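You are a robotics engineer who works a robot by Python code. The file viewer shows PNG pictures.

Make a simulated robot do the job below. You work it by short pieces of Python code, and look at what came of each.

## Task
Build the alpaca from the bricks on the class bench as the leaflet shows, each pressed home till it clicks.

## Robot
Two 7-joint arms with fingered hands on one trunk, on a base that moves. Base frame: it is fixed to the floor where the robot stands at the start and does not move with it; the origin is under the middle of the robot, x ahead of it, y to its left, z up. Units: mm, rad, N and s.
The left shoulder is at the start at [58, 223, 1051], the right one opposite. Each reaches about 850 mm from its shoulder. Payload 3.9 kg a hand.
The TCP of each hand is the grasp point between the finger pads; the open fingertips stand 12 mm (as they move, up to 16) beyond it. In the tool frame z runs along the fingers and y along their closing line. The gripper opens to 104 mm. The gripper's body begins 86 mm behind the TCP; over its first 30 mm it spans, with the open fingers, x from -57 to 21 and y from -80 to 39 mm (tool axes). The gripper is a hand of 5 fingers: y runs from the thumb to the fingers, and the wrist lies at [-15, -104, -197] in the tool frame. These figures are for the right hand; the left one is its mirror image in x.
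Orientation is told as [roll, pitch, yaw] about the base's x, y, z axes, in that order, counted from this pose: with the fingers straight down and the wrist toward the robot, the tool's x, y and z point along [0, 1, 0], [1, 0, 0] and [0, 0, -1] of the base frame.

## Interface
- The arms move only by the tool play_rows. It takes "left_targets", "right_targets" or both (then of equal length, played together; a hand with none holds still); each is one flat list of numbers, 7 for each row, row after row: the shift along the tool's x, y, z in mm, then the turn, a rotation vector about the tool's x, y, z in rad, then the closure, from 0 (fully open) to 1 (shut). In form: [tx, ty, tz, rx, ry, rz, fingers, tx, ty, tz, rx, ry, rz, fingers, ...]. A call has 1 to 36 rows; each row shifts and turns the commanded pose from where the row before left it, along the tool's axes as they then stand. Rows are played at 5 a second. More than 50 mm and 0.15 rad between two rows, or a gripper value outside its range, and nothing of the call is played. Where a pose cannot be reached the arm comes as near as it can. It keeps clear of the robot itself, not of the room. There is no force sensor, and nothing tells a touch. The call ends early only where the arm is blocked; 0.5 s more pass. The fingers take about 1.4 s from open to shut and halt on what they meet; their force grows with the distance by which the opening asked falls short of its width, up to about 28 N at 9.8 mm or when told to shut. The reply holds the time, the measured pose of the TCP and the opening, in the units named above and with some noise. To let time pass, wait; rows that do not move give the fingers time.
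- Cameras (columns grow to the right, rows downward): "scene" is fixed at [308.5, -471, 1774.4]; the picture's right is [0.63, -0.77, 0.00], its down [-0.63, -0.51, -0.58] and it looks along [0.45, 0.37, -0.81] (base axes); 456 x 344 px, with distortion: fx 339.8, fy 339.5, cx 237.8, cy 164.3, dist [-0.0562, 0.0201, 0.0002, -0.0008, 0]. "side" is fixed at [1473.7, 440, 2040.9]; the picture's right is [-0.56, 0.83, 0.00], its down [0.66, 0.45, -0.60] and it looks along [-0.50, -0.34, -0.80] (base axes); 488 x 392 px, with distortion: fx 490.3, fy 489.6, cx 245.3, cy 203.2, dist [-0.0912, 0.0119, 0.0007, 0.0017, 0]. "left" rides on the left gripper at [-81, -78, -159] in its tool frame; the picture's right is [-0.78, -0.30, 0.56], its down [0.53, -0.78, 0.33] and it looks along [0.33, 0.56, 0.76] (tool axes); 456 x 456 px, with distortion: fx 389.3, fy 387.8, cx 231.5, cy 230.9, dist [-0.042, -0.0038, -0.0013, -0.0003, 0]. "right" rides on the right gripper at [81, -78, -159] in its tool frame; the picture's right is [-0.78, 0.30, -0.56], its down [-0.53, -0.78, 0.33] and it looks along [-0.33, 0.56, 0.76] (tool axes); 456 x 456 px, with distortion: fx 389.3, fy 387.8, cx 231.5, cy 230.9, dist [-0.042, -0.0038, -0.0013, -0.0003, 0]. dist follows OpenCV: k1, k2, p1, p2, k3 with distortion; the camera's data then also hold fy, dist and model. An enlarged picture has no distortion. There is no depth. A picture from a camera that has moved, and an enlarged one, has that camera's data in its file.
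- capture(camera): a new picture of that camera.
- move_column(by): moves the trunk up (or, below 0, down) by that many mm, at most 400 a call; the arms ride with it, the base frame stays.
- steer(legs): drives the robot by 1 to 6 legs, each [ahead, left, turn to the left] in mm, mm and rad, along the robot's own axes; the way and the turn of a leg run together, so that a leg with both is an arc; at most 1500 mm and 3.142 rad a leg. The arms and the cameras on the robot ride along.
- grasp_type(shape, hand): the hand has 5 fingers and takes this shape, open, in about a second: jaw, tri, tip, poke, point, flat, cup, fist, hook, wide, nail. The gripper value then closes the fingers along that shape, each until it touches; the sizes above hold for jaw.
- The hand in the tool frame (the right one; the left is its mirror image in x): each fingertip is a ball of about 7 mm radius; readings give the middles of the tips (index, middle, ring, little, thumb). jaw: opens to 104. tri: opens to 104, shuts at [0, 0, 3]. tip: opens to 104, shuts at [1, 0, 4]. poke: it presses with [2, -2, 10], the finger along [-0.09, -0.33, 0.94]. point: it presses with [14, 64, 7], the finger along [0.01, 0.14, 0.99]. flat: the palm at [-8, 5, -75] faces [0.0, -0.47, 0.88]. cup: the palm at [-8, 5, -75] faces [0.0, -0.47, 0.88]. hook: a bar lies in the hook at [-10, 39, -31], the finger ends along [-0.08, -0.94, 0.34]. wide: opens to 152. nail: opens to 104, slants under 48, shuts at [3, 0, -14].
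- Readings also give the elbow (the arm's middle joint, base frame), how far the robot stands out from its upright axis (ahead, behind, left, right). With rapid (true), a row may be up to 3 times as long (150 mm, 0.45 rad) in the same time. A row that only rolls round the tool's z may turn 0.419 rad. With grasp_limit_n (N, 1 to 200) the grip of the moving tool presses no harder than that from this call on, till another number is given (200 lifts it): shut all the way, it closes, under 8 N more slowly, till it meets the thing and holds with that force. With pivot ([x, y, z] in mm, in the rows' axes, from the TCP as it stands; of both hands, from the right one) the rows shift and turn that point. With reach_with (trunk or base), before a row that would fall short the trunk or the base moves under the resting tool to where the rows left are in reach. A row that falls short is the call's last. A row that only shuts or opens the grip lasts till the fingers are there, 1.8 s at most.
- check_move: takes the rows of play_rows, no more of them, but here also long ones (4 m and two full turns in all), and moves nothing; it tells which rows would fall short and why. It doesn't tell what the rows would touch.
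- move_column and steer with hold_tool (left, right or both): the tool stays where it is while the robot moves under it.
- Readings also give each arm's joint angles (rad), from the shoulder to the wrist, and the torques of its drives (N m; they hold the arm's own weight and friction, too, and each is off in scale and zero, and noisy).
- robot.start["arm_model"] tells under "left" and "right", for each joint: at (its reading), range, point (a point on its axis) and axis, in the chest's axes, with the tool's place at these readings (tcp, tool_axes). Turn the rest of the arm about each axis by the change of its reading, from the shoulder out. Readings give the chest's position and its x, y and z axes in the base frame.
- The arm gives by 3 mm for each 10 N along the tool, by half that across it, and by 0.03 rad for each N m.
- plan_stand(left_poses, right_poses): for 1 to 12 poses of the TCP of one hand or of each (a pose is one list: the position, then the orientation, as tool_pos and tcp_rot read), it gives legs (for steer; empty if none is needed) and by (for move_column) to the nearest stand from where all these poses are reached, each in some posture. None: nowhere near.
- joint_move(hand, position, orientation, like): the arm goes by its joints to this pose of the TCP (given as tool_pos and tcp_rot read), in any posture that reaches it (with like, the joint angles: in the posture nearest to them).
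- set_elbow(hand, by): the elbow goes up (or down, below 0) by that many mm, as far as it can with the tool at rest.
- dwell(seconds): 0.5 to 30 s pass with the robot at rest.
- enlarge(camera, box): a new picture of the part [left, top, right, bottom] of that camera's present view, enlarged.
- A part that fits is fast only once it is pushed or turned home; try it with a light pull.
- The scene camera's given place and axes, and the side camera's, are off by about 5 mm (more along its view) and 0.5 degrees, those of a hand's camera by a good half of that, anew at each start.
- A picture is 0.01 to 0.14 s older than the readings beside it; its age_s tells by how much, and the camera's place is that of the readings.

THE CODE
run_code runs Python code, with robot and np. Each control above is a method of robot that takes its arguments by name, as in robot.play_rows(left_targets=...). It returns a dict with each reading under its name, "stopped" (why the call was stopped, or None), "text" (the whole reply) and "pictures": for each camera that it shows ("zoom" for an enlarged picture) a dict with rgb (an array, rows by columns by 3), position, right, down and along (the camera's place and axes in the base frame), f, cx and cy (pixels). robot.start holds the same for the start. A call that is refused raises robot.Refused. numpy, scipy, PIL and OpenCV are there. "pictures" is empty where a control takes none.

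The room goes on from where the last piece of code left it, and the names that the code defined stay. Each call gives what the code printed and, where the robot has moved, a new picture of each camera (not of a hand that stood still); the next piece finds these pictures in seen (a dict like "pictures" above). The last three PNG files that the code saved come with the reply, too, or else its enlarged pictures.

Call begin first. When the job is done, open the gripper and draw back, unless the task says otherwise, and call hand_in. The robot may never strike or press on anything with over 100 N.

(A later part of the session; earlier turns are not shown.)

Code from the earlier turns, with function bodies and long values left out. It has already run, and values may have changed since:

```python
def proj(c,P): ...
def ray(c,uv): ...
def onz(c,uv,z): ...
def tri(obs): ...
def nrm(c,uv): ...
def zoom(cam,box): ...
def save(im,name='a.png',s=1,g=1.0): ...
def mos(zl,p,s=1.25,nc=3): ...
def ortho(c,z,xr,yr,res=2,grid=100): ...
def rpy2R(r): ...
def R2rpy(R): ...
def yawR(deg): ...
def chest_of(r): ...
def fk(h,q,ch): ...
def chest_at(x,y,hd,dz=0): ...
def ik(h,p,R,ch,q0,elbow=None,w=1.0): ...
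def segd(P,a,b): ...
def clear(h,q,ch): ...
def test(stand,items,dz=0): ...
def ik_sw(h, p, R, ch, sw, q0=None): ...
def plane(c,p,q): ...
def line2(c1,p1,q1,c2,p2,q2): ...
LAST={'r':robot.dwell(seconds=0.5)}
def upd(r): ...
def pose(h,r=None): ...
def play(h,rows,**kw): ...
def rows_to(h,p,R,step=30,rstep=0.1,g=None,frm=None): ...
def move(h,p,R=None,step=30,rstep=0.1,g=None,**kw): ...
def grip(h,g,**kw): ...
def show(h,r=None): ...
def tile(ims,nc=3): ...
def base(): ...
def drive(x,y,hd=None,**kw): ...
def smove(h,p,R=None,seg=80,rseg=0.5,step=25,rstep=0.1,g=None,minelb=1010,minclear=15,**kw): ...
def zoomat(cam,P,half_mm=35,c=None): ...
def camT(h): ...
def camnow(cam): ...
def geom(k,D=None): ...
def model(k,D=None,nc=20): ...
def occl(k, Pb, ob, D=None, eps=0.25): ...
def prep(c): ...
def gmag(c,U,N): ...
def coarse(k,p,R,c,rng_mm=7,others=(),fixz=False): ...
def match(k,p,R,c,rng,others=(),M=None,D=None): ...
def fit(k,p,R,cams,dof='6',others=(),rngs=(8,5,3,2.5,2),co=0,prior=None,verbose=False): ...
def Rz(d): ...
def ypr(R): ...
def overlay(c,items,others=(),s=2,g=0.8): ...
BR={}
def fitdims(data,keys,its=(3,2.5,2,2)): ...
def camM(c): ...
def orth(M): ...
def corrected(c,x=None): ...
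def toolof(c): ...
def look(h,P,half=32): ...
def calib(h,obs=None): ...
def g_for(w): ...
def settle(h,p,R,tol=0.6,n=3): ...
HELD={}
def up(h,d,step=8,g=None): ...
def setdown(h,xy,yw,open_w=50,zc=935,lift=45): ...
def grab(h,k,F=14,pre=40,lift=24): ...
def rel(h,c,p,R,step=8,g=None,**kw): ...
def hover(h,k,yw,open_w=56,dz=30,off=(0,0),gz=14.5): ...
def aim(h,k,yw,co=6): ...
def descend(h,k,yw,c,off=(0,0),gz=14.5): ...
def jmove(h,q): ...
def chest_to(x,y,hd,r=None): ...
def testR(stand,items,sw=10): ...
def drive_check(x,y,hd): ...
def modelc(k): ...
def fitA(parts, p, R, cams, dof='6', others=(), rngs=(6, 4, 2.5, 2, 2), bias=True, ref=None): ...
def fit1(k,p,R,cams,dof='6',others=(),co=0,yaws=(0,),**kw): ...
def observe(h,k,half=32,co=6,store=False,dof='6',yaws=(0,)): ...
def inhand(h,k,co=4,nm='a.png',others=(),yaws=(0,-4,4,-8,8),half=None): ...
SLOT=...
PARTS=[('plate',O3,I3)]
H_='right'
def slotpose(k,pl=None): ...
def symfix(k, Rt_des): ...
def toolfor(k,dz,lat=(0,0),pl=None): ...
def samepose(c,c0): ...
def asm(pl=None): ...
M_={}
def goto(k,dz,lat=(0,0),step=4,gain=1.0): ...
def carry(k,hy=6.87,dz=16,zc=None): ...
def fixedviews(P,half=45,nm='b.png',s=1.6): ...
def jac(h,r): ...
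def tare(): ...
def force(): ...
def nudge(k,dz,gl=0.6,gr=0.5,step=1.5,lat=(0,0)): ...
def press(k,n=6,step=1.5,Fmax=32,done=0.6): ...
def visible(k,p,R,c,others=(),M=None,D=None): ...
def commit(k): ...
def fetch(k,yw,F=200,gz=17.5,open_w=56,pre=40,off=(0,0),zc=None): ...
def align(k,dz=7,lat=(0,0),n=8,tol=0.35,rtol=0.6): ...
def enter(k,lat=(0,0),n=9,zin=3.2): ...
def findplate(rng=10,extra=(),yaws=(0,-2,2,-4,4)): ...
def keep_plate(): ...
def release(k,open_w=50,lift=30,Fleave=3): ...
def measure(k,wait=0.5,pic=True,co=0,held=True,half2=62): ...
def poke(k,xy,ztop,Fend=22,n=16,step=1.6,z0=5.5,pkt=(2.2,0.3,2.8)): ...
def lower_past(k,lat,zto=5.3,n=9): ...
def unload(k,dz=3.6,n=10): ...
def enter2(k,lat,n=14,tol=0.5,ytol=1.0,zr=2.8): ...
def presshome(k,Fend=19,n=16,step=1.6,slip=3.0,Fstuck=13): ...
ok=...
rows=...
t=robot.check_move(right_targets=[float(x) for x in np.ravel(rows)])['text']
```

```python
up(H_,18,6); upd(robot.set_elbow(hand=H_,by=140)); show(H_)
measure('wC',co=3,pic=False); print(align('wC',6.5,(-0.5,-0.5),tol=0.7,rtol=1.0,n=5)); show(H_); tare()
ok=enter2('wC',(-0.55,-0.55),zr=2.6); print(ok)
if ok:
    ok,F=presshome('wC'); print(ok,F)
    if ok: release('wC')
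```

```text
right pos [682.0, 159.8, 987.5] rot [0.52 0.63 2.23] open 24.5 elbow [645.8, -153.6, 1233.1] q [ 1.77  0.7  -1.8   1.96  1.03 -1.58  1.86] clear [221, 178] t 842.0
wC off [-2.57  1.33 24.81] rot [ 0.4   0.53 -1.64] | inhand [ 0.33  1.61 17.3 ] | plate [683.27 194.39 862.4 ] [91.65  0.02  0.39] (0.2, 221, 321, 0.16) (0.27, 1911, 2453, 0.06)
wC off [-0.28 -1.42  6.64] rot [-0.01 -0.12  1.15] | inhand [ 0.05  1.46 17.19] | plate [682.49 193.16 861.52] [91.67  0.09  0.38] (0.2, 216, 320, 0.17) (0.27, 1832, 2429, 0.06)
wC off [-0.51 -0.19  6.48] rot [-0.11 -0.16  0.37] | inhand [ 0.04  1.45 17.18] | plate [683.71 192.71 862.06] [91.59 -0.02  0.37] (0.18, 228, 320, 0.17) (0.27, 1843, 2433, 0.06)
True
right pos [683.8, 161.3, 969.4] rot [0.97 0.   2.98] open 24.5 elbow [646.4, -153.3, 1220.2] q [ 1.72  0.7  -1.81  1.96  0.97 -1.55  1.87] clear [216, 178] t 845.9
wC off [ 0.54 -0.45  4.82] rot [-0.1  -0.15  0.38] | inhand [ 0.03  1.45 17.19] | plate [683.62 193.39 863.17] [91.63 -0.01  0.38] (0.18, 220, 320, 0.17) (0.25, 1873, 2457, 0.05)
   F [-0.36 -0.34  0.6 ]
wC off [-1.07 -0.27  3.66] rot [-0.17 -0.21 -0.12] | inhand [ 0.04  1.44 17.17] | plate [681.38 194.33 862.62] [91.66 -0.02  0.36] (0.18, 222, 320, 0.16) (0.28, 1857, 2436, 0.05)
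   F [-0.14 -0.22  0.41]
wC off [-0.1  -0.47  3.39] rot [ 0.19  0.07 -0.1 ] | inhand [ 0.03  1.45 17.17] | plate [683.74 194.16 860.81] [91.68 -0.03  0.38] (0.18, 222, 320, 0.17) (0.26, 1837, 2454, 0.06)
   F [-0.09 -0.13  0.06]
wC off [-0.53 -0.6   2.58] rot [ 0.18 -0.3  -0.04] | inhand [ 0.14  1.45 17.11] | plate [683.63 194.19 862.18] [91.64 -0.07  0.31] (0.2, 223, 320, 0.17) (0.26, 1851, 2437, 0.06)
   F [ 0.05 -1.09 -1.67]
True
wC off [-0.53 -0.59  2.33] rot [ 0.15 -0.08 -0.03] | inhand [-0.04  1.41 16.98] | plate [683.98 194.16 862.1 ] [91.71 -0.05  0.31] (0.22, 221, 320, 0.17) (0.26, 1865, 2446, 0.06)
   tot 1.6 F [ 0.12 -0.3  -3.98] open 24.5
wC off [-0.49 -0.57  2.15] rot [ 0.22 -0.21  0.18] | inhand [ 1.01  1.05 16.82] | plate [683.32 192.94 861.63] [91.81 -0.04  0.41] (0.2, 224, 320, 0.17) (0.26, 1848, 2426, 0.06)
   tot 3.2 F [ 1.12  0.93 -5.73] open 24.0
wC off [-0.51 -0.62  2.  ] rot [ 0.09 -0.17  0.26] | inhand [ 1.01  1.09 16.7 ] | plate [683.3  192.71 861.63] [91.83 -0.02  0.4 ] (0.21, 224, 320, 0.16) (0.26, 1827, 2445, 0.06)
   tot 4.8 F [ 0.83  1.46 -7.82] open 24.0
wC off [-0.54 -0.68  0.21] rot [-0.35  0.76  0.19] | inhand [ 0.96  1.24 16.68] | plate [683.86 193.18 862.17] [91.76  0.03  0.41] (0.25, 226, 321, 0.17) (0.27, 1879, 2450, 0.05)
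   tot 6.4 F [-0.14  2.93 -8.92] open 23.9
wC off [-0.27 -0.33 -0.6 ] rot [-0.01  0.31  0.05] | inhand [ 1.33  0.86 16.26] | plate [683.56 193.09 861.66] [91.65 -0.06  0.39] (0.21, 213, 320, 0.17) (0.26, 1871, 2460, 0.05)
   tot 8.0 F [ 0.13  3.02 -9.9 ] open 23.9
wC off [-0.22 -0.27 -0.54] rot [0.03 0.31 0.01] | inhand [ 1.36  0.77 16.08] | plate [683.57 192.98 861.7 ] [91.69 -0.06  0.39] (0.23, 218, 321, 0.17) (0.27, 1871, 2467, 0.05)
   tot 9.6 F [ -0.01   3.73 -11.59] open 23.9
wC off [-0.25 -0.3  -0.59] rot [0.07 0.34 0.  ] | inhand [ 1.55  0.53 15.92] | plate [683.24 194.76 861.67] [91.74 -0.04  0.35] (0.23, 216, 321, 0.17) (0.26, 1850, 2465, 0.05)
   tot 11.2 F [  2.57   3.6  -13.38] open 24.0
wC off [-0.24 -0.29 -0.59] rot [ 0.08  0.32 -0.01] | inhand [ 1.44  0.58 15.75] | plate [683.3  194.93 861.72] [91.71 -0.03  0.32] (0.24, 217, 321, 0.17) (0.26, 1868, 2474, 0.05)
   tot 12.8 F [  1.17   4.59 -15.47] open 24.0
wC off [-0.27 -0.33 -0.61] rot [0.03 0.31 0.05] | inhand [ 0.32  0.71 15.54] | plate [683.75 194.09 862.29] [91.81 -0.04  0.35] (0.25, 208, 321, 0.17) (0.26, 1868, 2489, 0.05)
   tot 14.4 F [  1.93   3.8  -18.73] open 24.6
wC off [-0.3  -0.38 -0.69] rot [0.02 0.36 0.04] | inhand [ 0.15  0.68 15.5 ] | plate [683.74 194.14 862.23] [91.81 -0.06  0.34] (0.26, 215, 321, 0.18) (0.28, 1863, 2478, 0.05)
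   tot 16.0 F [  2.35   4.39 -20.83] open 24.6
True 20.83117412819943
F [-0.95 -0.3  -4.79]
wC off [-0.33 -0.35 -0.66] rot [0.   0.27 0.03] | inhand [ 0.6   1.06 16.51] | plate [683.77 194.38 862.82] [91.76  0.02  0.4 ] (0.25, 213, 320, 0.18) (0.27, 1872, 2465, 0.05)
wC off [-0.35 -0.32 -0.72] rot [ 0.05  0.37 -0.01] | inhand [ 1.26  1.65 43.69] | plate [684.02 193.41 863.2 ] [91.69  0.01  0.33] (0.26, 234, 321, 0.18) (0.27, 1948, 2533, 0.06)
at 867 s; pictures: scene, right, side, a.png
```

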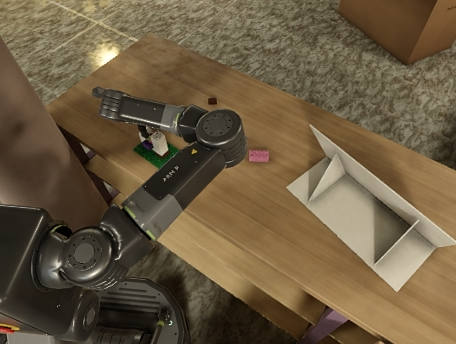

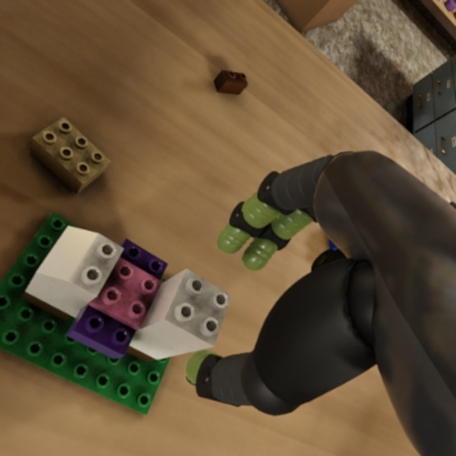

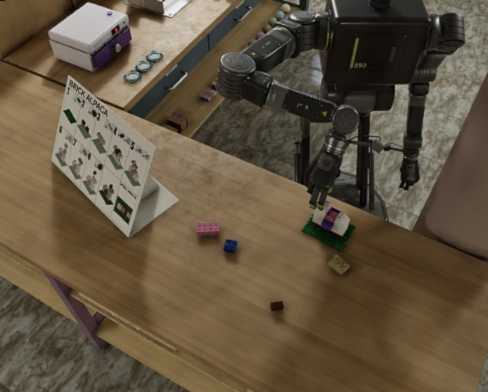

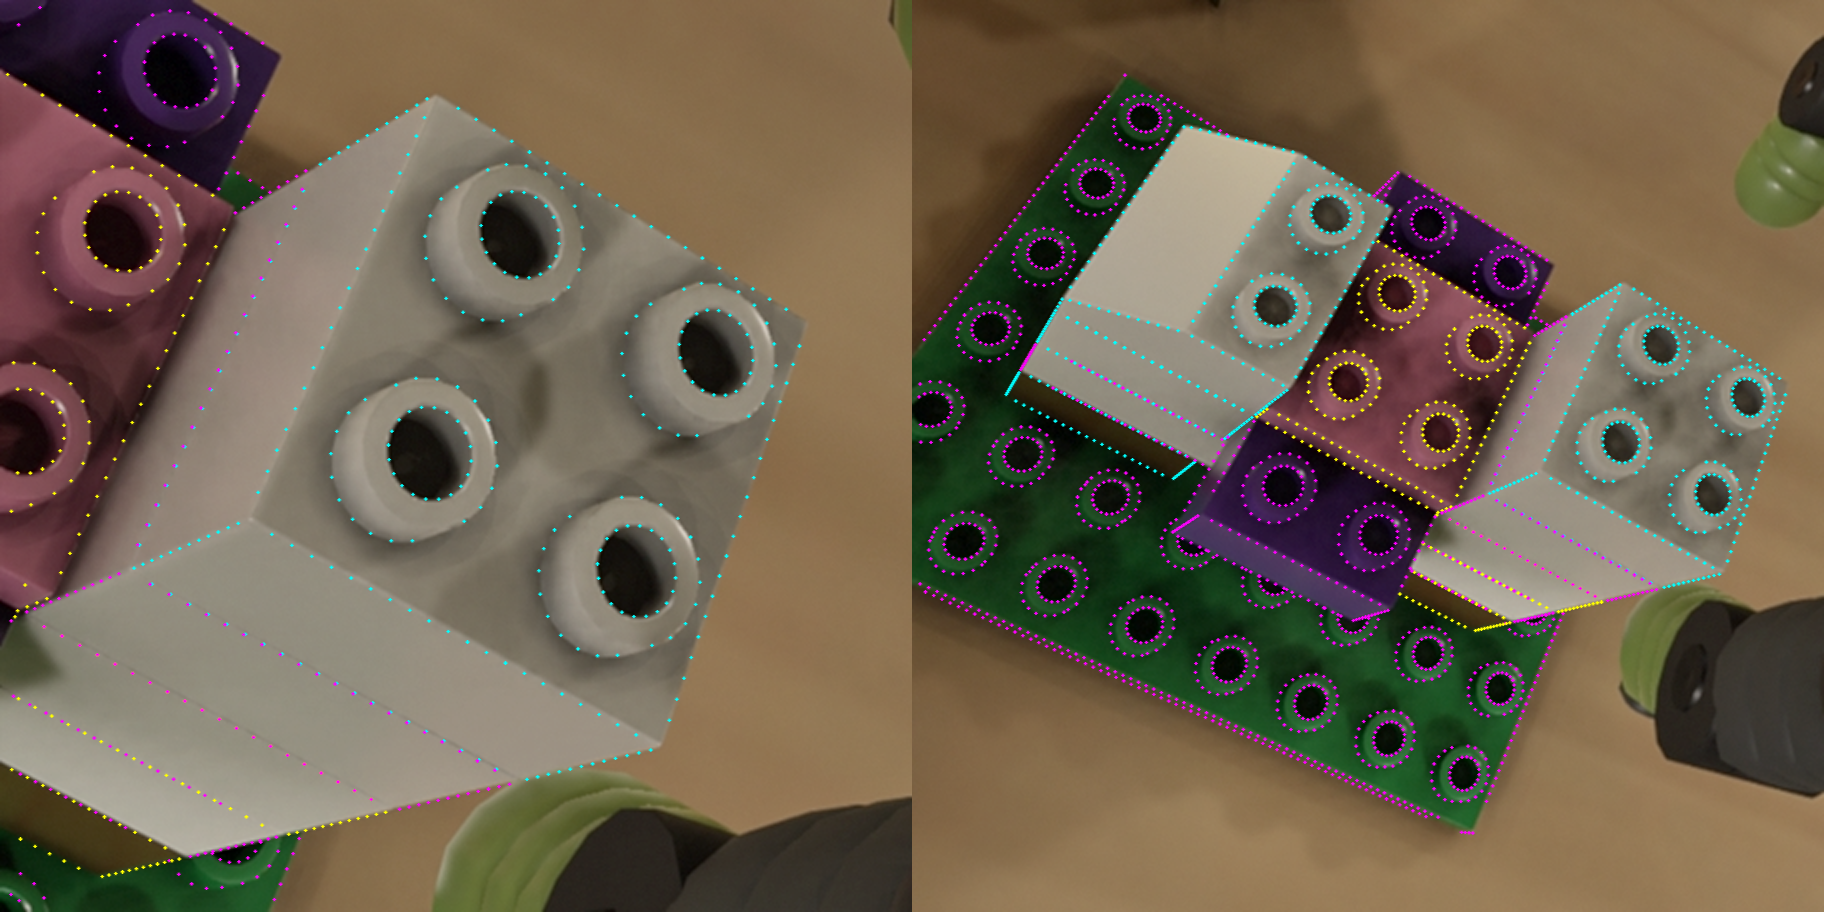

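```python
commit('wC')
print(PARTS.keys() if hasattr(PARTS,'keys') else PARTS)
print(BR)
print(SLOT)
show(H_)
```

```text
[('plate', array([0., 0., 0.]), array([[1., 0., 0.],
       [0., 1., 0.],
       [0., 0., 1.]])), ('bA', array([-32. ,   0. ,   6.4]), array([[1., 0., 0.],
       [0., 1., 0.],
       [0., 0., 1.]])), ('bB', array([32. ,  0. ,  6.4]), array([[1., 0., 0.],
       [0., 1., 0.],
       [0., 0., 1.]])), ('long', array([ 0. ,  0. , 25.6]), array([[1., 0., 0.],
       [0., 1., 0.],
       [0., 0., 1.]])), ('wB', array([-32. ,   0. ,  44.8]), array([[1., 0., 0.],
       [0., 1., 0.],
       [0., 0., 1.]])), ('wA', array([32. ,  0. , 44.8]), array([[1., 0., 0.],
       [0., 1., 0.],
       [0., 0., 1.]])), ('purple', array([ 0. ,  0. , 44.8]), array([[ 0., -1.,  0.],
       [ 1.,  0.,  0.],
       [ 0.,  0.,  1.]])), ('pink', array([ 0.,  0., 64.]), array([[1., 0., 0.],
       [0., 1., 0.],
       [0., 0., 1.]])), ('slope', array([32.,  0., 64.]), array([[-1., -0.,  0.],
       [ 0., -1.,  0.],
       [ 0.,  0.,  1.]])), ('wD', array([-32.,   0.,  64.]), array([[1., 0., 0.],
       [0., 1., 0.],
       [0., 0., 1.]])), ('wC', array([-32. ,   0. ,  83.2]), array([[1., 0., 0.],
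       [0., 1., 0.],
       [0., 0., 1.]]))]
{'slope': (array([683.22, 224.26, 925.02]), array([[ 0.03,  1.  , -0.  ],
       [-1.  ,  0.03,  0.  ],
       [ 0.  ,  0.  ,  1.  ]])), 'wA': (array([674.88, 225.81, 906.14]), array([[-0.08, -1.  ,  0.  ],
       [ 1.  , -0.08,  0.01],
       [-0.01,  0.01,  1.  ]])), 'purple': (array([677.74, 192.28, 906.41]), array([[-1.  ,  0.07,  0.01],
       [-0.07, -1.  ,  0.  ],
       [ 0.01,  0.  ,  1.  ]])), 'wB': (array([681.96, 160.54, 906.58]), array([[-0.09, -1.  , -0.  ],
       [ 1.  , -0.09,  0.  ],
       [-0.  ,  0.  ,  1.  ]])), 'bA': (array([669.55, 156.62, 866.96]), array([[-0.1 , -0.99, -0.01],
       [ 0.99, -0.1 ,  0.01],
       [-0.01, -0.01,  1.  ]])), 'plate': (array([684.02, 193.41, 861.8 ]), array([[-0.03, -1.  ,  0.  ],
       [ 1.  , -0.03,  0.  ],
       [ 0.  ,  0.  ,  1.  ]])), 'tan': (array([775.73, 275.41, 861.  ]), array([[ 0.19, -0.98,  0.  ],
       [ 0.98,  0.19,  0.  ],
       [ 0.  ,  0.  ,  1.  ]])), 'pink': (array([686.49, 190.94, 924.72]), array([[-0.08, -1.  , -0.01],
       [ 1.  , -0.08,  0.01],
       [-0.01, -0.01,  1.  ]])), 'wC': (array([685.77, 161.11, 945.69]), array([[-0.03, -1.  ,  0.01],
       [ 1.  , -0.03,  0.01],
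       [-0.01,  0.01,  1.  ]])), 'long': (array([676.39, 190.9 , 887.81]), array([[-0.1, -1. , -0. ],
       [ 1. , -0.1, -0. ],
       [ 0. , -0. ,  1. ]])), 'wD': (array([684.01, 162.18, 924.64]), array([[-0.03, -1.  ,  0.  ],
       [ 1.  , -0.03,  0.  ],
       [-0.  ,  0.  ,  1.  ]])), 'bB': (array([662.79, 220.45, 867.43]), array([[-0.09, -1.  , -0.01],
       [ 1.  , -0.09,  0.01],
       [-0.01, -0.  ,  1.  ]])), 'ear': (array([975.9 , 199.14, 861.  ]), array([[ 0.73, -0.69,  0.  ],
       [ 0.69,  0.73,  0.  ],
       [ 0.  ,  0.  ,  1.  ]]))}
{'bA': (-32, 6.4, 0), 'bB': (32, 6.4, 0), 'long': (0, 25.6, 0), 'purple': (0, 44.8, 90), 'slope': (32, 64, 180), 'pink': (0, 64, 0), 'tan': (-40, 102.4, 0), 'ear': (-24, 121.6, 0), 'wB': (-32, 44.8, 0), 'wA': (32, 44.8, 0), 'wD': (-32, 64, 0), 'wC': (-32, 83.2, 0)}
right pos [685.4, 158.8, 988.6] rot [0.63 0.34 2.52] open 50.5 elbow [644.8, -151.2, 1228.1] q [ 1.76  0.71 -1.79  1.96  1.02 -1.58  1.85] clear [220, 180] t 866.8
at 867 s; pictures: none, as the robot has not moved
```

```python
fixedviews(np.array([740,240,900.]),130)
```

```text
at 867 s; pictures: b.png
```

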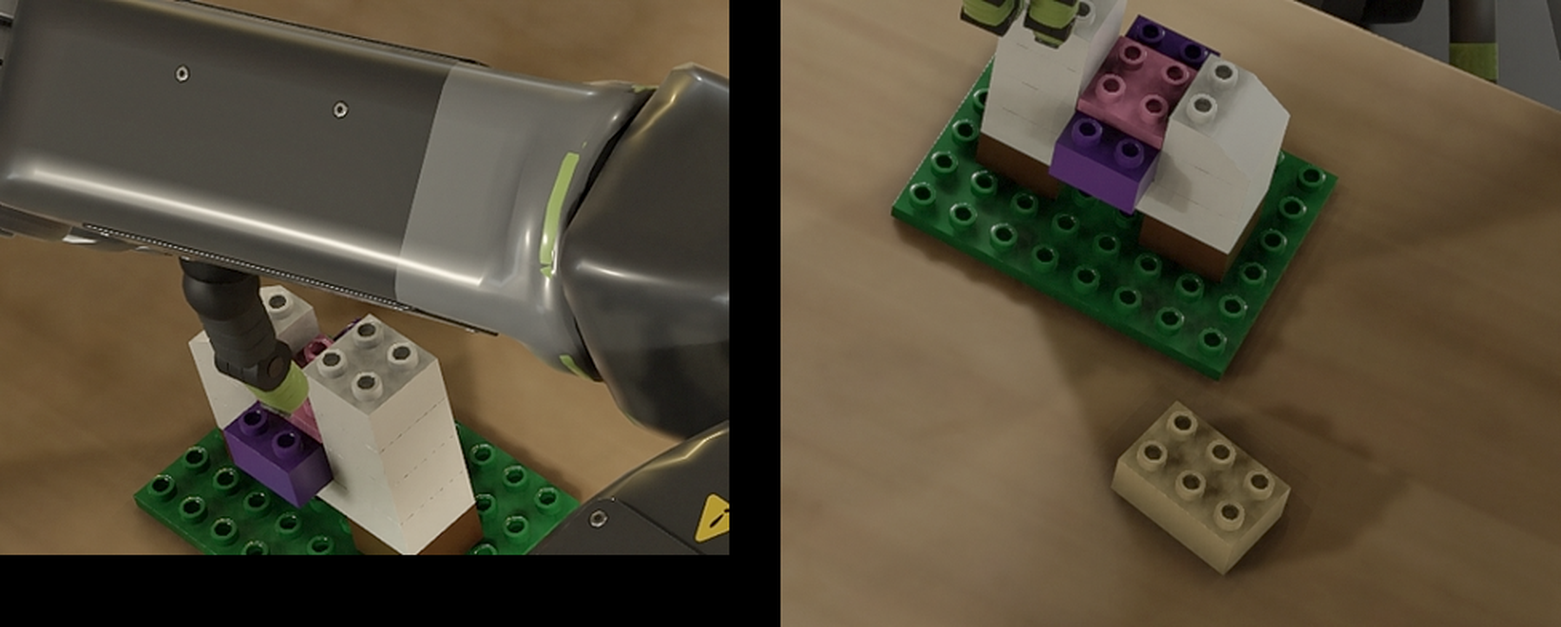

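```python
k='tan'
up(H_,20,10)
p=BR[k][0]; off=(1.4,7.0)
smove(H_,[p[0]+off[0],p[1]+off[1],1008],yawR(-11),g=g_for(54))
show(H_)
yw,c=hover(H_,k,-11,open_w=54,gz=17.5,off=off,dz=50)
print(yw); show(H_)
fixedviews(np.array([740,240,930.]),130)
```

```text
right pos [783.0, 284.5, 1006.2] rot [  0.     0.29 -10.94] open 53.1 elbow [618.0, -6.3, 1224.8] q [ 1.72  0.24 -1.76  1.07  1.11 -1.53  1.66] clear [315, 165] t 870.3
  tan [776.16 273.95 861.24] [79.89  0.    0.  ] (0.3, 353, 434, 0.15)
-10.110343607978947
right pos [776.1, 280.9, 930.0] rot [  0.11   0.17 -10.94] open 53.1 elbow [615.0, -4.8, 1192.8] q [ 1.6   0.24 -1.81  1.09  1.04 -1.44  1.75] clear [304, 164] t 872.1
at 872 s; pictures: scene, right, side, a.png, b.png
```

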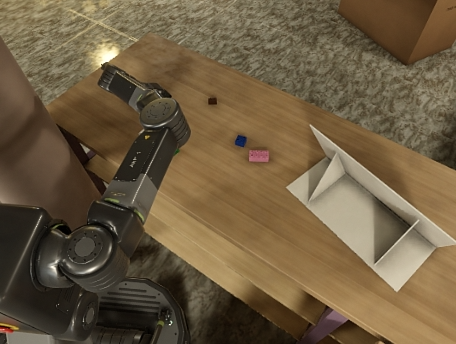

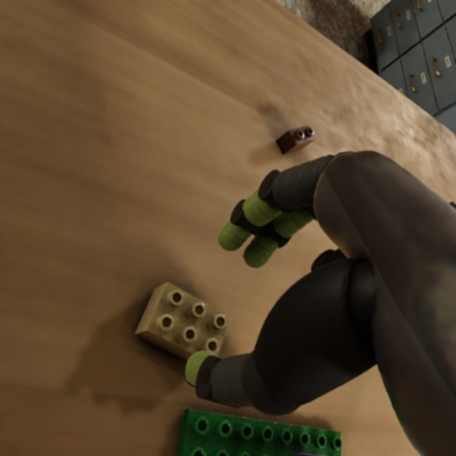

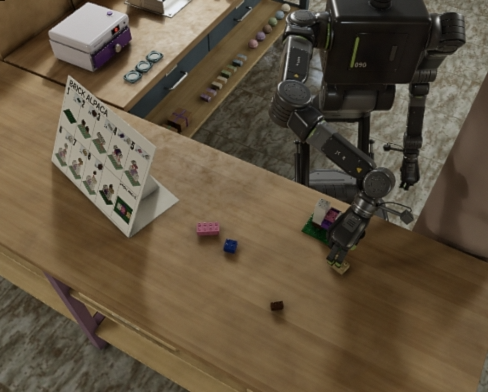

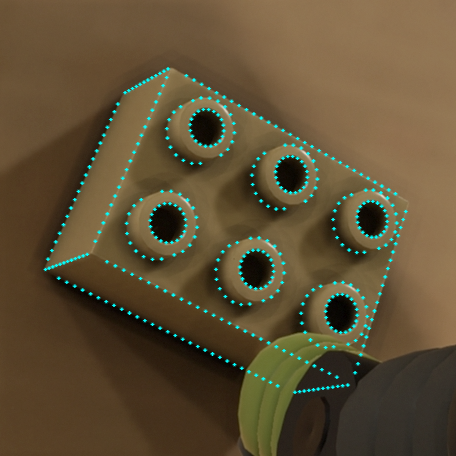

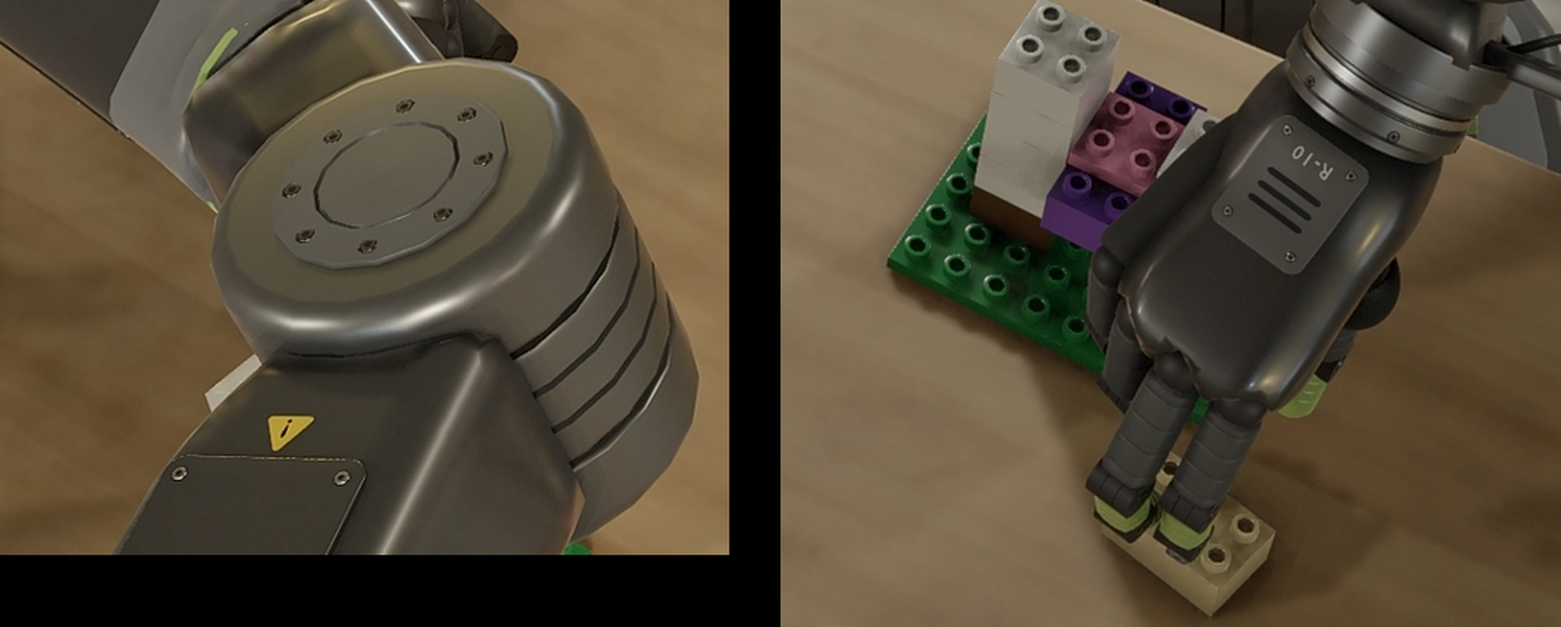

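```python
descend(H_,k,yw,c,gz=17.5,off=off)
grab(H_,k,F=200,pre=40)
r=robot.enlarge(camera='side',box=[45,120,160,235])
from PIL import Image
Image.fromarray(r['pictures']['zoom']['rgb']).resize((1150,1150),Image.LANCZOS).save('b.png')
```

```text
tan [775.69 273.4  861.08] [79.73  0.    0.  ] (0.3, 320, 434, 0.15)
 rest [ 1.68 -0.4  -4.02]
right pos [778.3, 279.5, 878.6] rot [ -0.29  -0.23 -10.43] open 53.1 elbow [610.9, -1.1, 1156.8] q [ 1.51  0.22 -1.83  1.03  0.98 -1.38  1.77] clear [307, 164] t 875.4
opening 24.7 [[9.4, 19.8, 3.3], [-9.6, 19.6, 3.9], [-25.0, -7.3, -58.5], [-36.7, -8.7, -64.2], [0.2, -20.6, 2.6]]
 held tan tool [-7.65  0.57 17.75] world [775.66 272.5  885.93] [80.45  1.15  0.73] (0.27, 245, 433, 0.18)
at 879 s; pictures: scene, right, side, a.png, b.png
```

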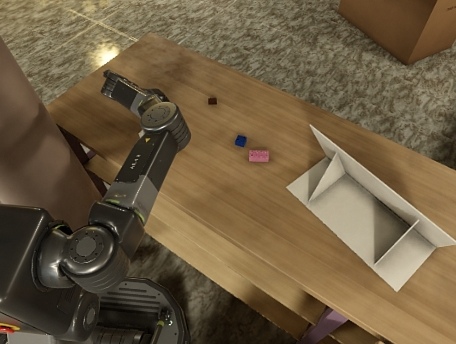

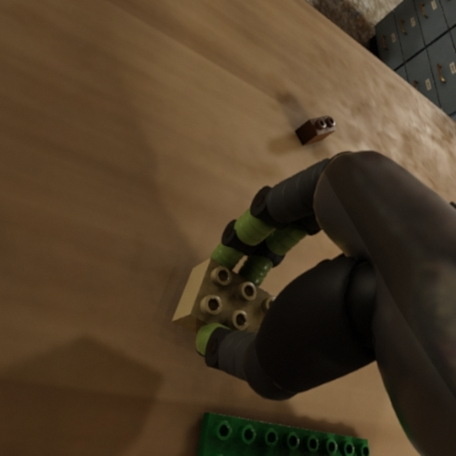

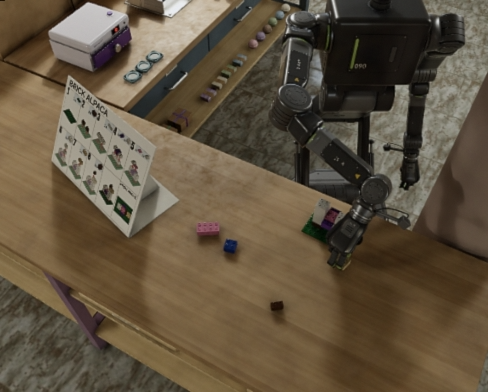

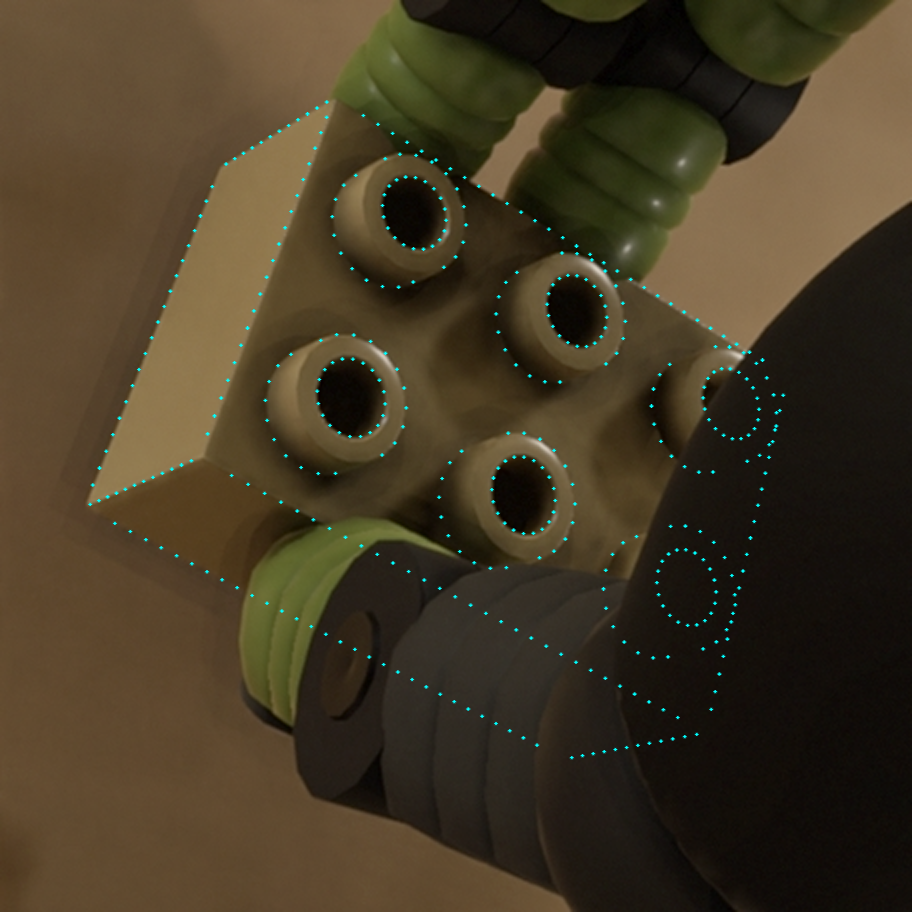

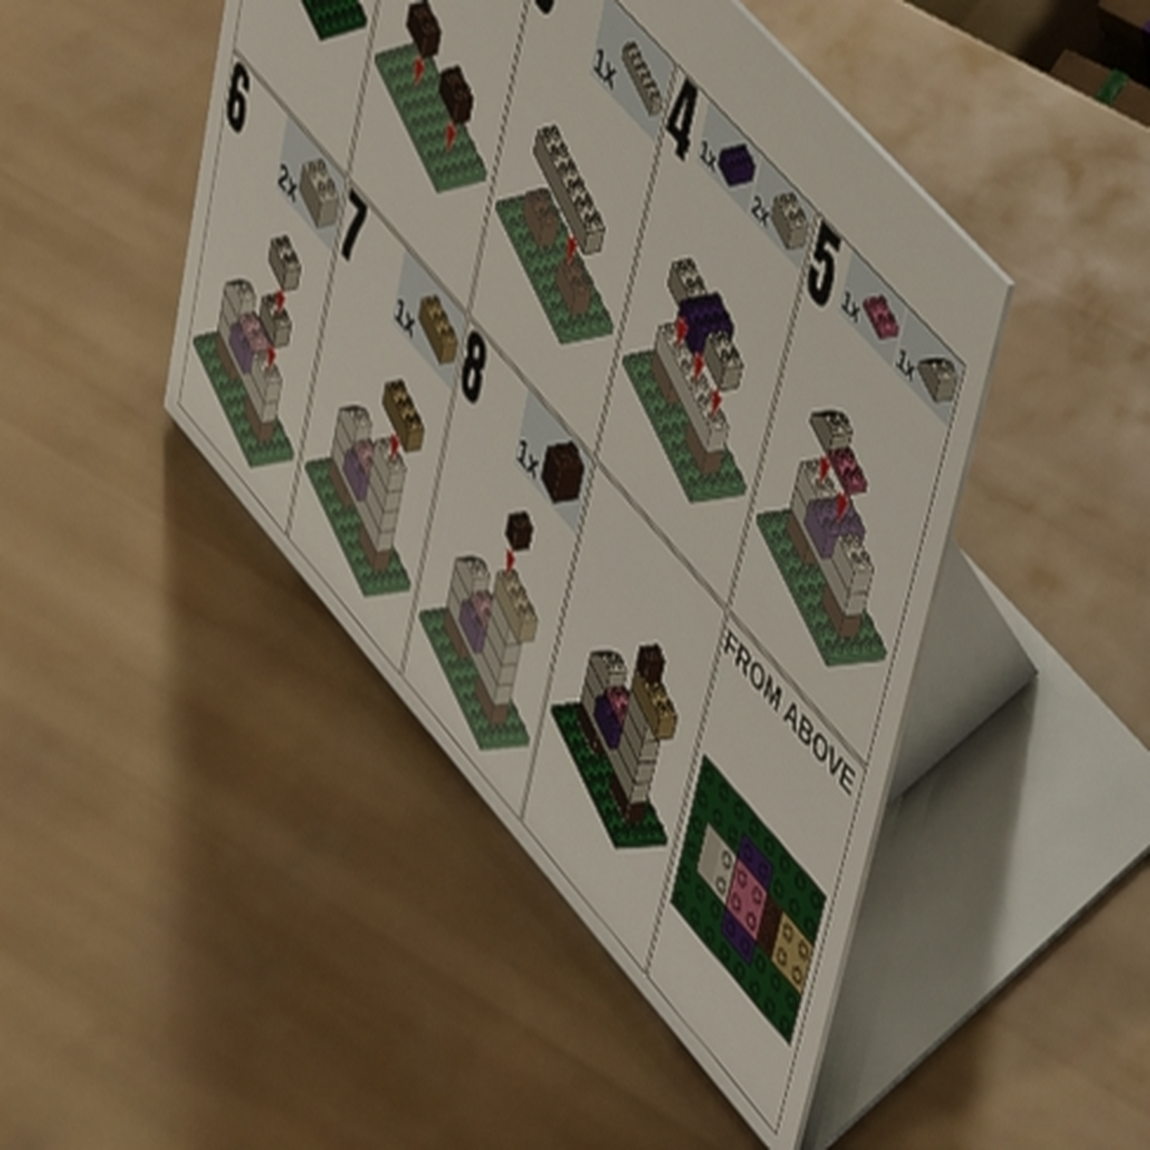

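```python
carry(k,hy=1.6,dz=18); measure(k,co=3)
```

```text
right pos [684.5, 161.9, 1000.8] rot [ 1.32 -1.09  1.15] open 22.2 elbow [642.4, -154.6, 1234.1] q [ 1.77  0.69 -1.77  1.97  1.01 -1.61  1.88] clear [224, 175] t 884.3
tan off [ 1.01  1.54 18.61] rot [-1.15  0.19 -2.63] | inhand [-7.49  0.16 17.68] | plate [684.3  193.85 862.34] [91.8  -0.05  0.37] (0.23, 226, 433, 0.17) (0.28, 1853, 2476, 0.07)
at 885 s; pictures: scene, right, side, a.png
```

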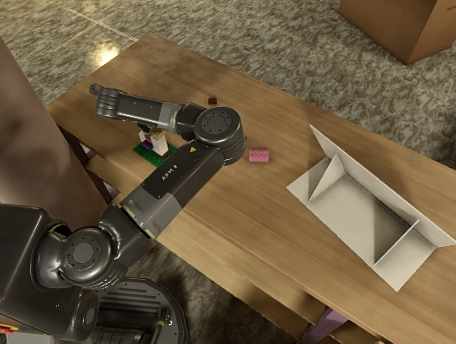

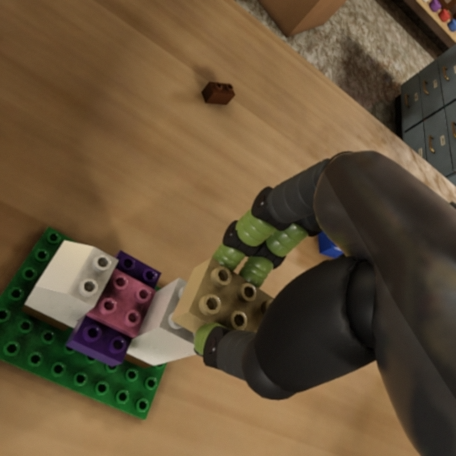

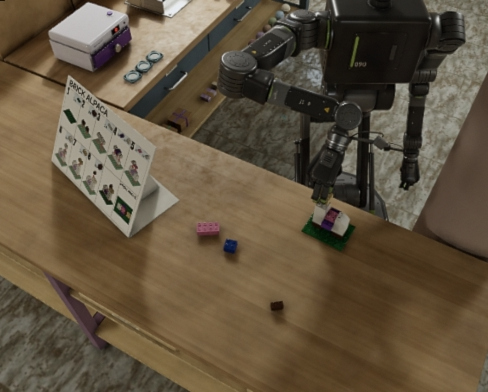

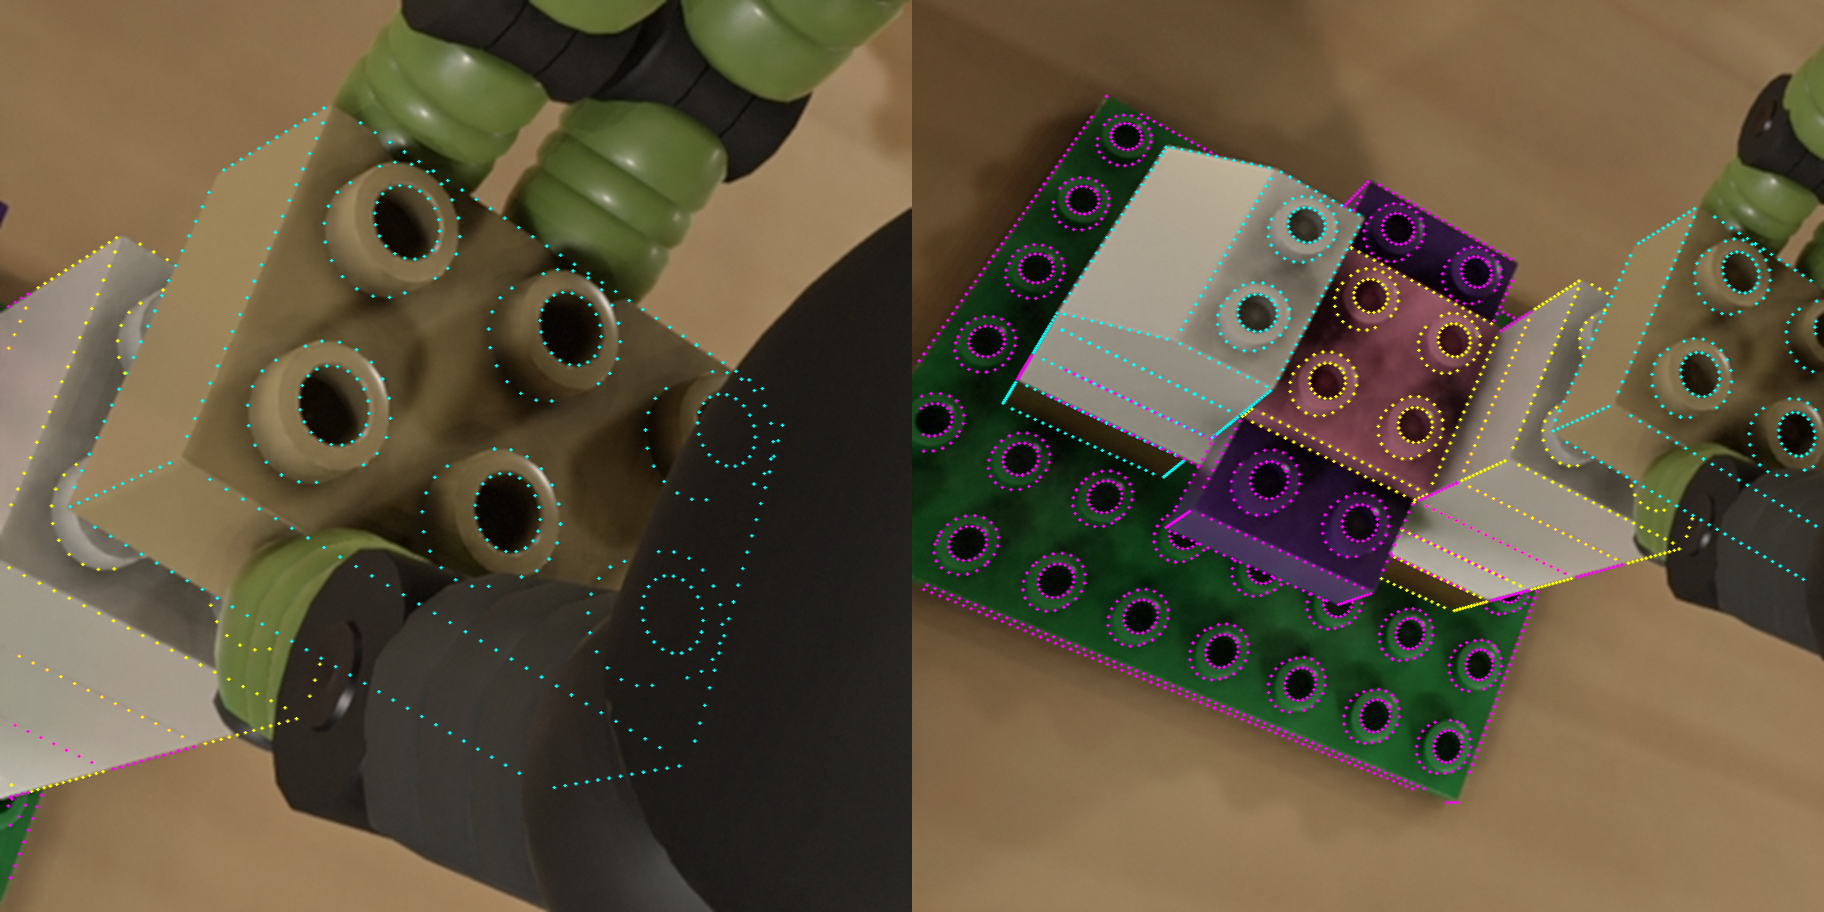

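```python
lat=(-0.4,-0.4)
print(align(k,6.5,lat,tol=0.6,rtol=0.9,n=5)); tare(); measure(k); show(H_)
```

```text
tan off [-2.11 -0.52  7.73] rot [0.02 0.28 1.53] | inhand [-8.06  0.31 17.59] | plate [682.95 193.34 862.13] [91.73  0.06  0.45] (0.22, 231, 433, 0.17) (0.26, 1824, 2516, 0.07)
tan off [-0.05 -0.69  6.07] rot [ 0.08 -0.04  0.82] | inhand [-8.08  0.37 17.66] | plate [683.27 194.21 862.13] [91.8   0.08  0.42] (0.24, 223, 433, 0.17) (0.26, 1855, 2530, 0.07)
True
tan off [-0.09 -0.72  6.08] rot [0.06 0.   0.8 ] | inhand [-8.1   0.39 17.7 ] | plate [683.24 194.2  862.22] [91.82  0.05  0.43] (0.25, 218, 433, 0.18) (0.26, 1837, 2527, 0.07)
right pos [686.3, 160.6, 987.8] rot [ 1.55 -0.06  2.98] open 21.9 elbow [644.5, -156.6, 1230.5] q [ 1.76  0.71 -1.8   1.96  1.   -1.55  1.85] clear [221, 179] t 888.3
at 888 s; pictures: scene, right, side, a.png
```

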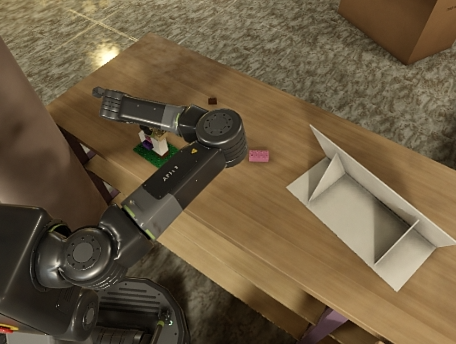

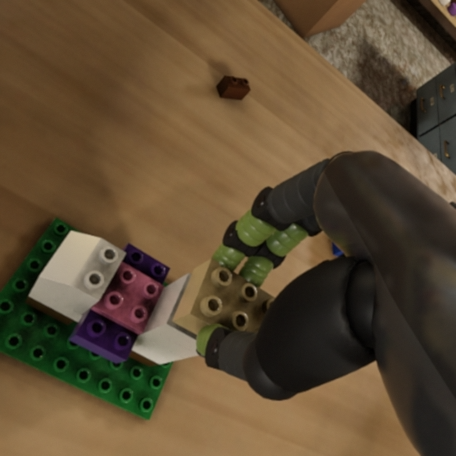

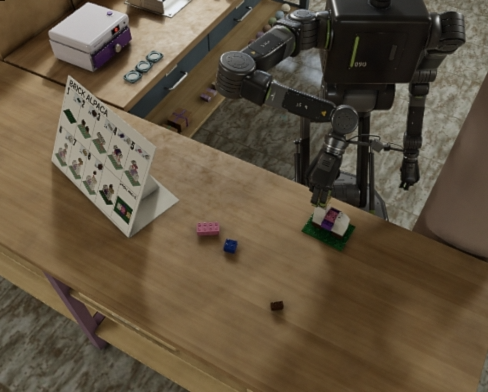

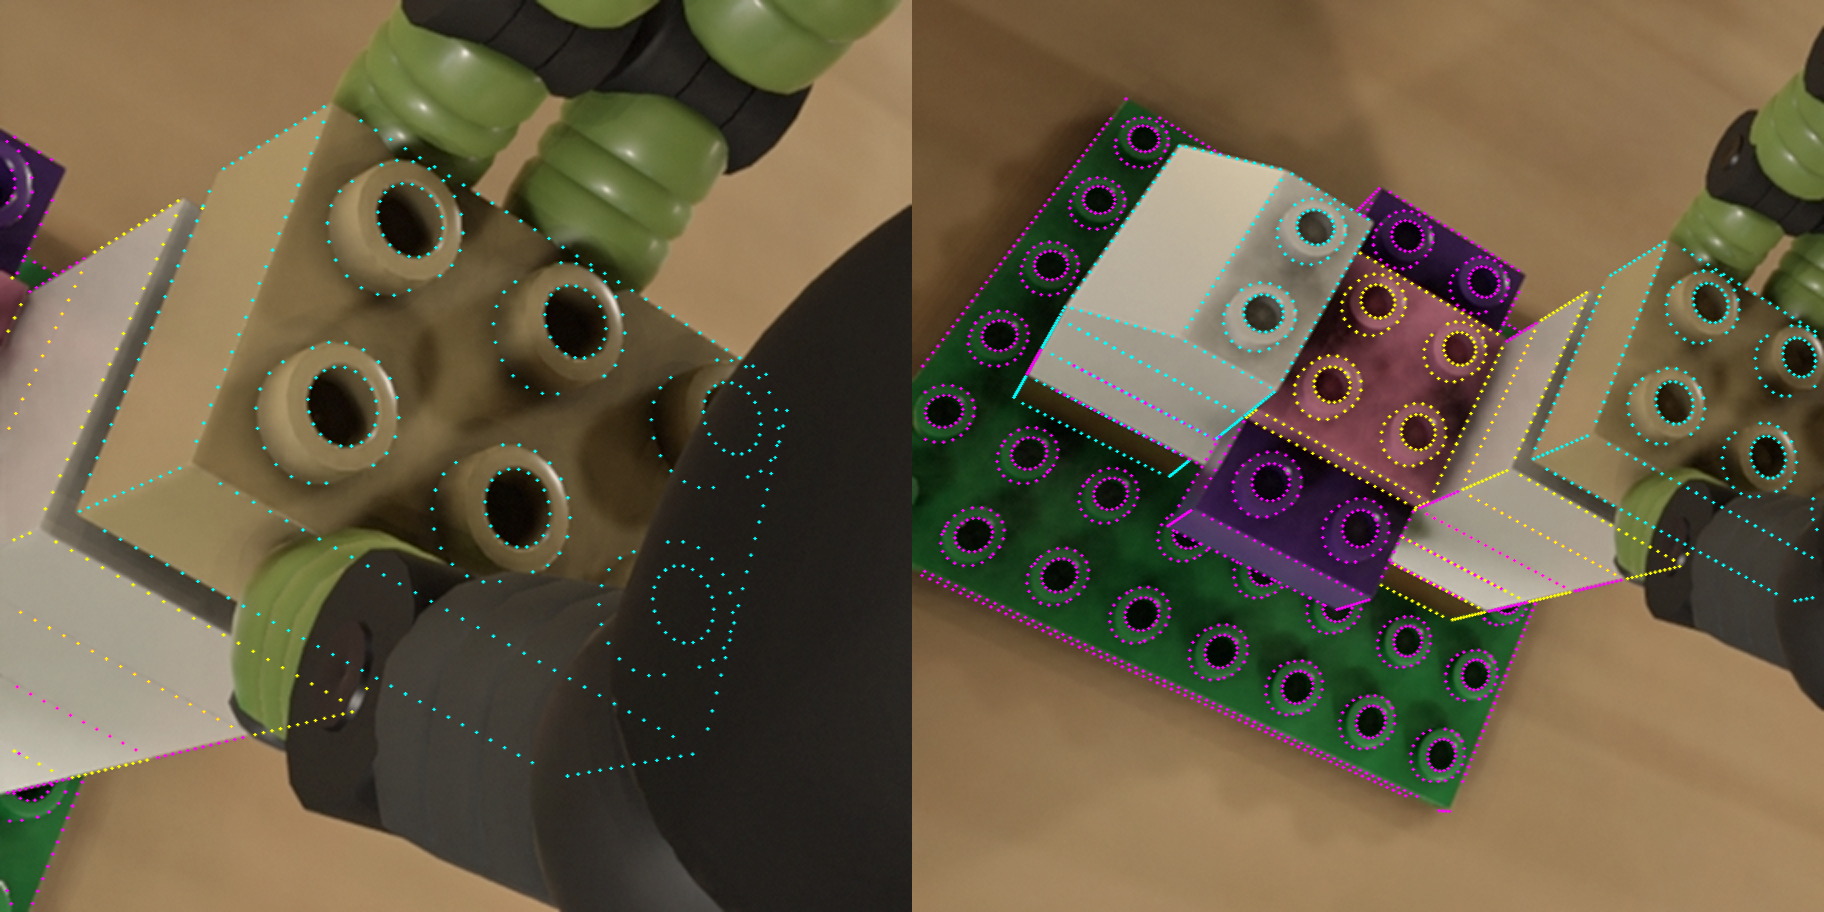

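```python
ok=enter2(k,lat,zr=2.6); print(ok)
if ok:
    ok,F=presshome(k,Fend=17); print(ok,F)
```

```text
tan off [ 0.51 -0.11  3.6 ] rot [-0.02  0.08  0.3 ] | inhand [-8.18  0.42 17.71] | plate [682.89 193.13 861.71] [91.7   0.04  0.42] (0.24, 226, 434, 0.18) (0.25, 1872, 2569, 0.07)
   F [ 0.07 -0.02 -0.02]
tan off [ 0.53 -0.13  3.65] rot [-0.    0.05  0.3 ] | inhand [-8.15  0.4  17.69] | plate [682.82 193.17 861.79] [91.7   0.04  0.4 ] (0.23, 221, 434, 0.17) (0.27, 1893, 2568, 0.07)
   F [ 0.06  0.01 -0.1 ]
tan off [-0.37 -0.49  2.8 ] rot [ 0.09 -0.27  0.06] | inhand [-7.98  0.33 17.63] | plate [684.09 193.99 861.58] [91.93  0.    0.39] (0.23, 228, 433, 0.18) (0.26, 1874, 2540, 0.07)
   F [ 0.3  -0.47 -0.91]
True
tan off [-0.4  -0.55  2.47] rot [0.28 0.22 0.29] | inhand [-8.33  0.37 17.44] | plate [684.15 193.87 861.62] [92.22  0.01  0.41] (0.23, 232, 433, 0.17) (0.26, 1847, 2554, 0.07)
   tot 1.6 F [ 0.37  0.38 -2.86] open 21.8
tan off [-0.39 -0.58  2.23] rot [ 0.32 -0.33  0.36] | inhand [-8.14  0.31 17.33] | plate [683.06 194.13 861.74] [92.21 -0.01  0.44] (0.21, 234, 433, 0.17) (0.25, 1895, 2535, 0.07)
   tot 3.2 F [ 1.4   0.1  -6.26] open 22.3
tan off [-0.36 -0.57  2.11] rot [0.27 0.11 0.33] | inhand [-8.35  0.31 17.14] | plate [683.   194.07 861.7 ] [92.2  -0.    0.45] (0.23, 230, 433, 0.18) (0.27, 1897, 2551, 0.07)
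   tot 4.8 F [ 1.07  0.69 -8.16] open 22.3
tan off [-0.33 -0.53  1.98] rot [ 0.02 -0.17  0.33] | inhand [-8.23  0.43 17.02] | plate [683.2  194.07 860.72] [92.18 -0.04  0.48] (0.23, 228, 433, 0.17) (0.25, 1859, 2545, 0.07)
   tot 6.4 F [-0.97  0.39 -9.22] open 22.3
tan off [-0.4  -0.65  0.36] rot [-0.37 -0.52  0.35] | inhand [-7.96  0.25 17.  ] | plate [683.85 194.87 861.65] [92.21 -0.01  0.42] (0.24, 239, 433, 0.17) (0.26, 1925, 2555, 0.07)
   tot 8.0 F [ 0.23  1.84 -8.99] open 22.6
tan off [-0.23 -0.4  -0.46] rot [-0.19 -0.44  0.35] | inhand [-7.83 -0.16 16.63] | plate [684.03 194.79 862.37] [92.37  0.    0.44] (0.27, 231, 433, 0.17) (0.26, 1866, 2576, 0.07)
   tot 9.6 F [ 1.15  1.89 -9.88] open 22.9
tan off [-0.4  -0.62 -0.83] rot [-0.28  0.44  0.4 ] | inhand [-8.24 -0.11 16.5 ] | plate [684.08 194.75 862.33] [92.37  0.01  0.44] (0.26, 234, 433, 0.17) (0.26, 1852, 2583, 0.07)
   tot 11.2 F [  1.34   2.12 -12.72] open 23.0
tan off [-0.4  -0.66 -0.84] rot [-0.28  0.39  0.34] | inhand [-8.32 -0.06 16.3 ] | plate [682.94 192.78 861.59] [92.23 -0.07  0.41] (0.26, 228, 434, 0.17) (0.25, 1841, 2561, 0.07)
   tot 12.8 F [  1.32   0.38 -12.82] open 23.1
tan off [-0.36 -0.65 -0.8 ] rot [-0.27  0.44  0.31] | inhand [-8.49 -0.17 16.11] | plate [682.92 192.77 861.66] [92.23 -0.07  0.41] (0.23, 236, 433, 0.17) (0.26, 1871, 2572, 0.07)
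   tot 14.4 F [  1.72   2.31 -14.73] open 23.2
tan off [-0.39 -0.65 -0.84] rot [-0.28  0.42  0.3 ] | inhand [-8.52 -0.09 16.01] | plate [682.96 192.8  861.65] [92.22 -0.06  0.41] (0.22, 235, 434, 0.17) (0.26, 1864, 2562, 0.07)
   tot 16.0 F [  0.97   2.34 -16.46] open 23.2
tan off [-0.38 -0.67 -0.93] rot [-0.32  0.47  0.35] | inhand [-7.82 -0.09 15.76] | plate [683.64 193.95 861.82] [92.23 -0.03  0.39] (0.25, 233, 434, 0.17) (0.25, 1865, 2558, 0.07)
   tot 17.6 F [  0.26   4.49 -19.97] open 22.5
True 19.966621740879077
at 903 s; pictures: scene, right, side, a.png
```

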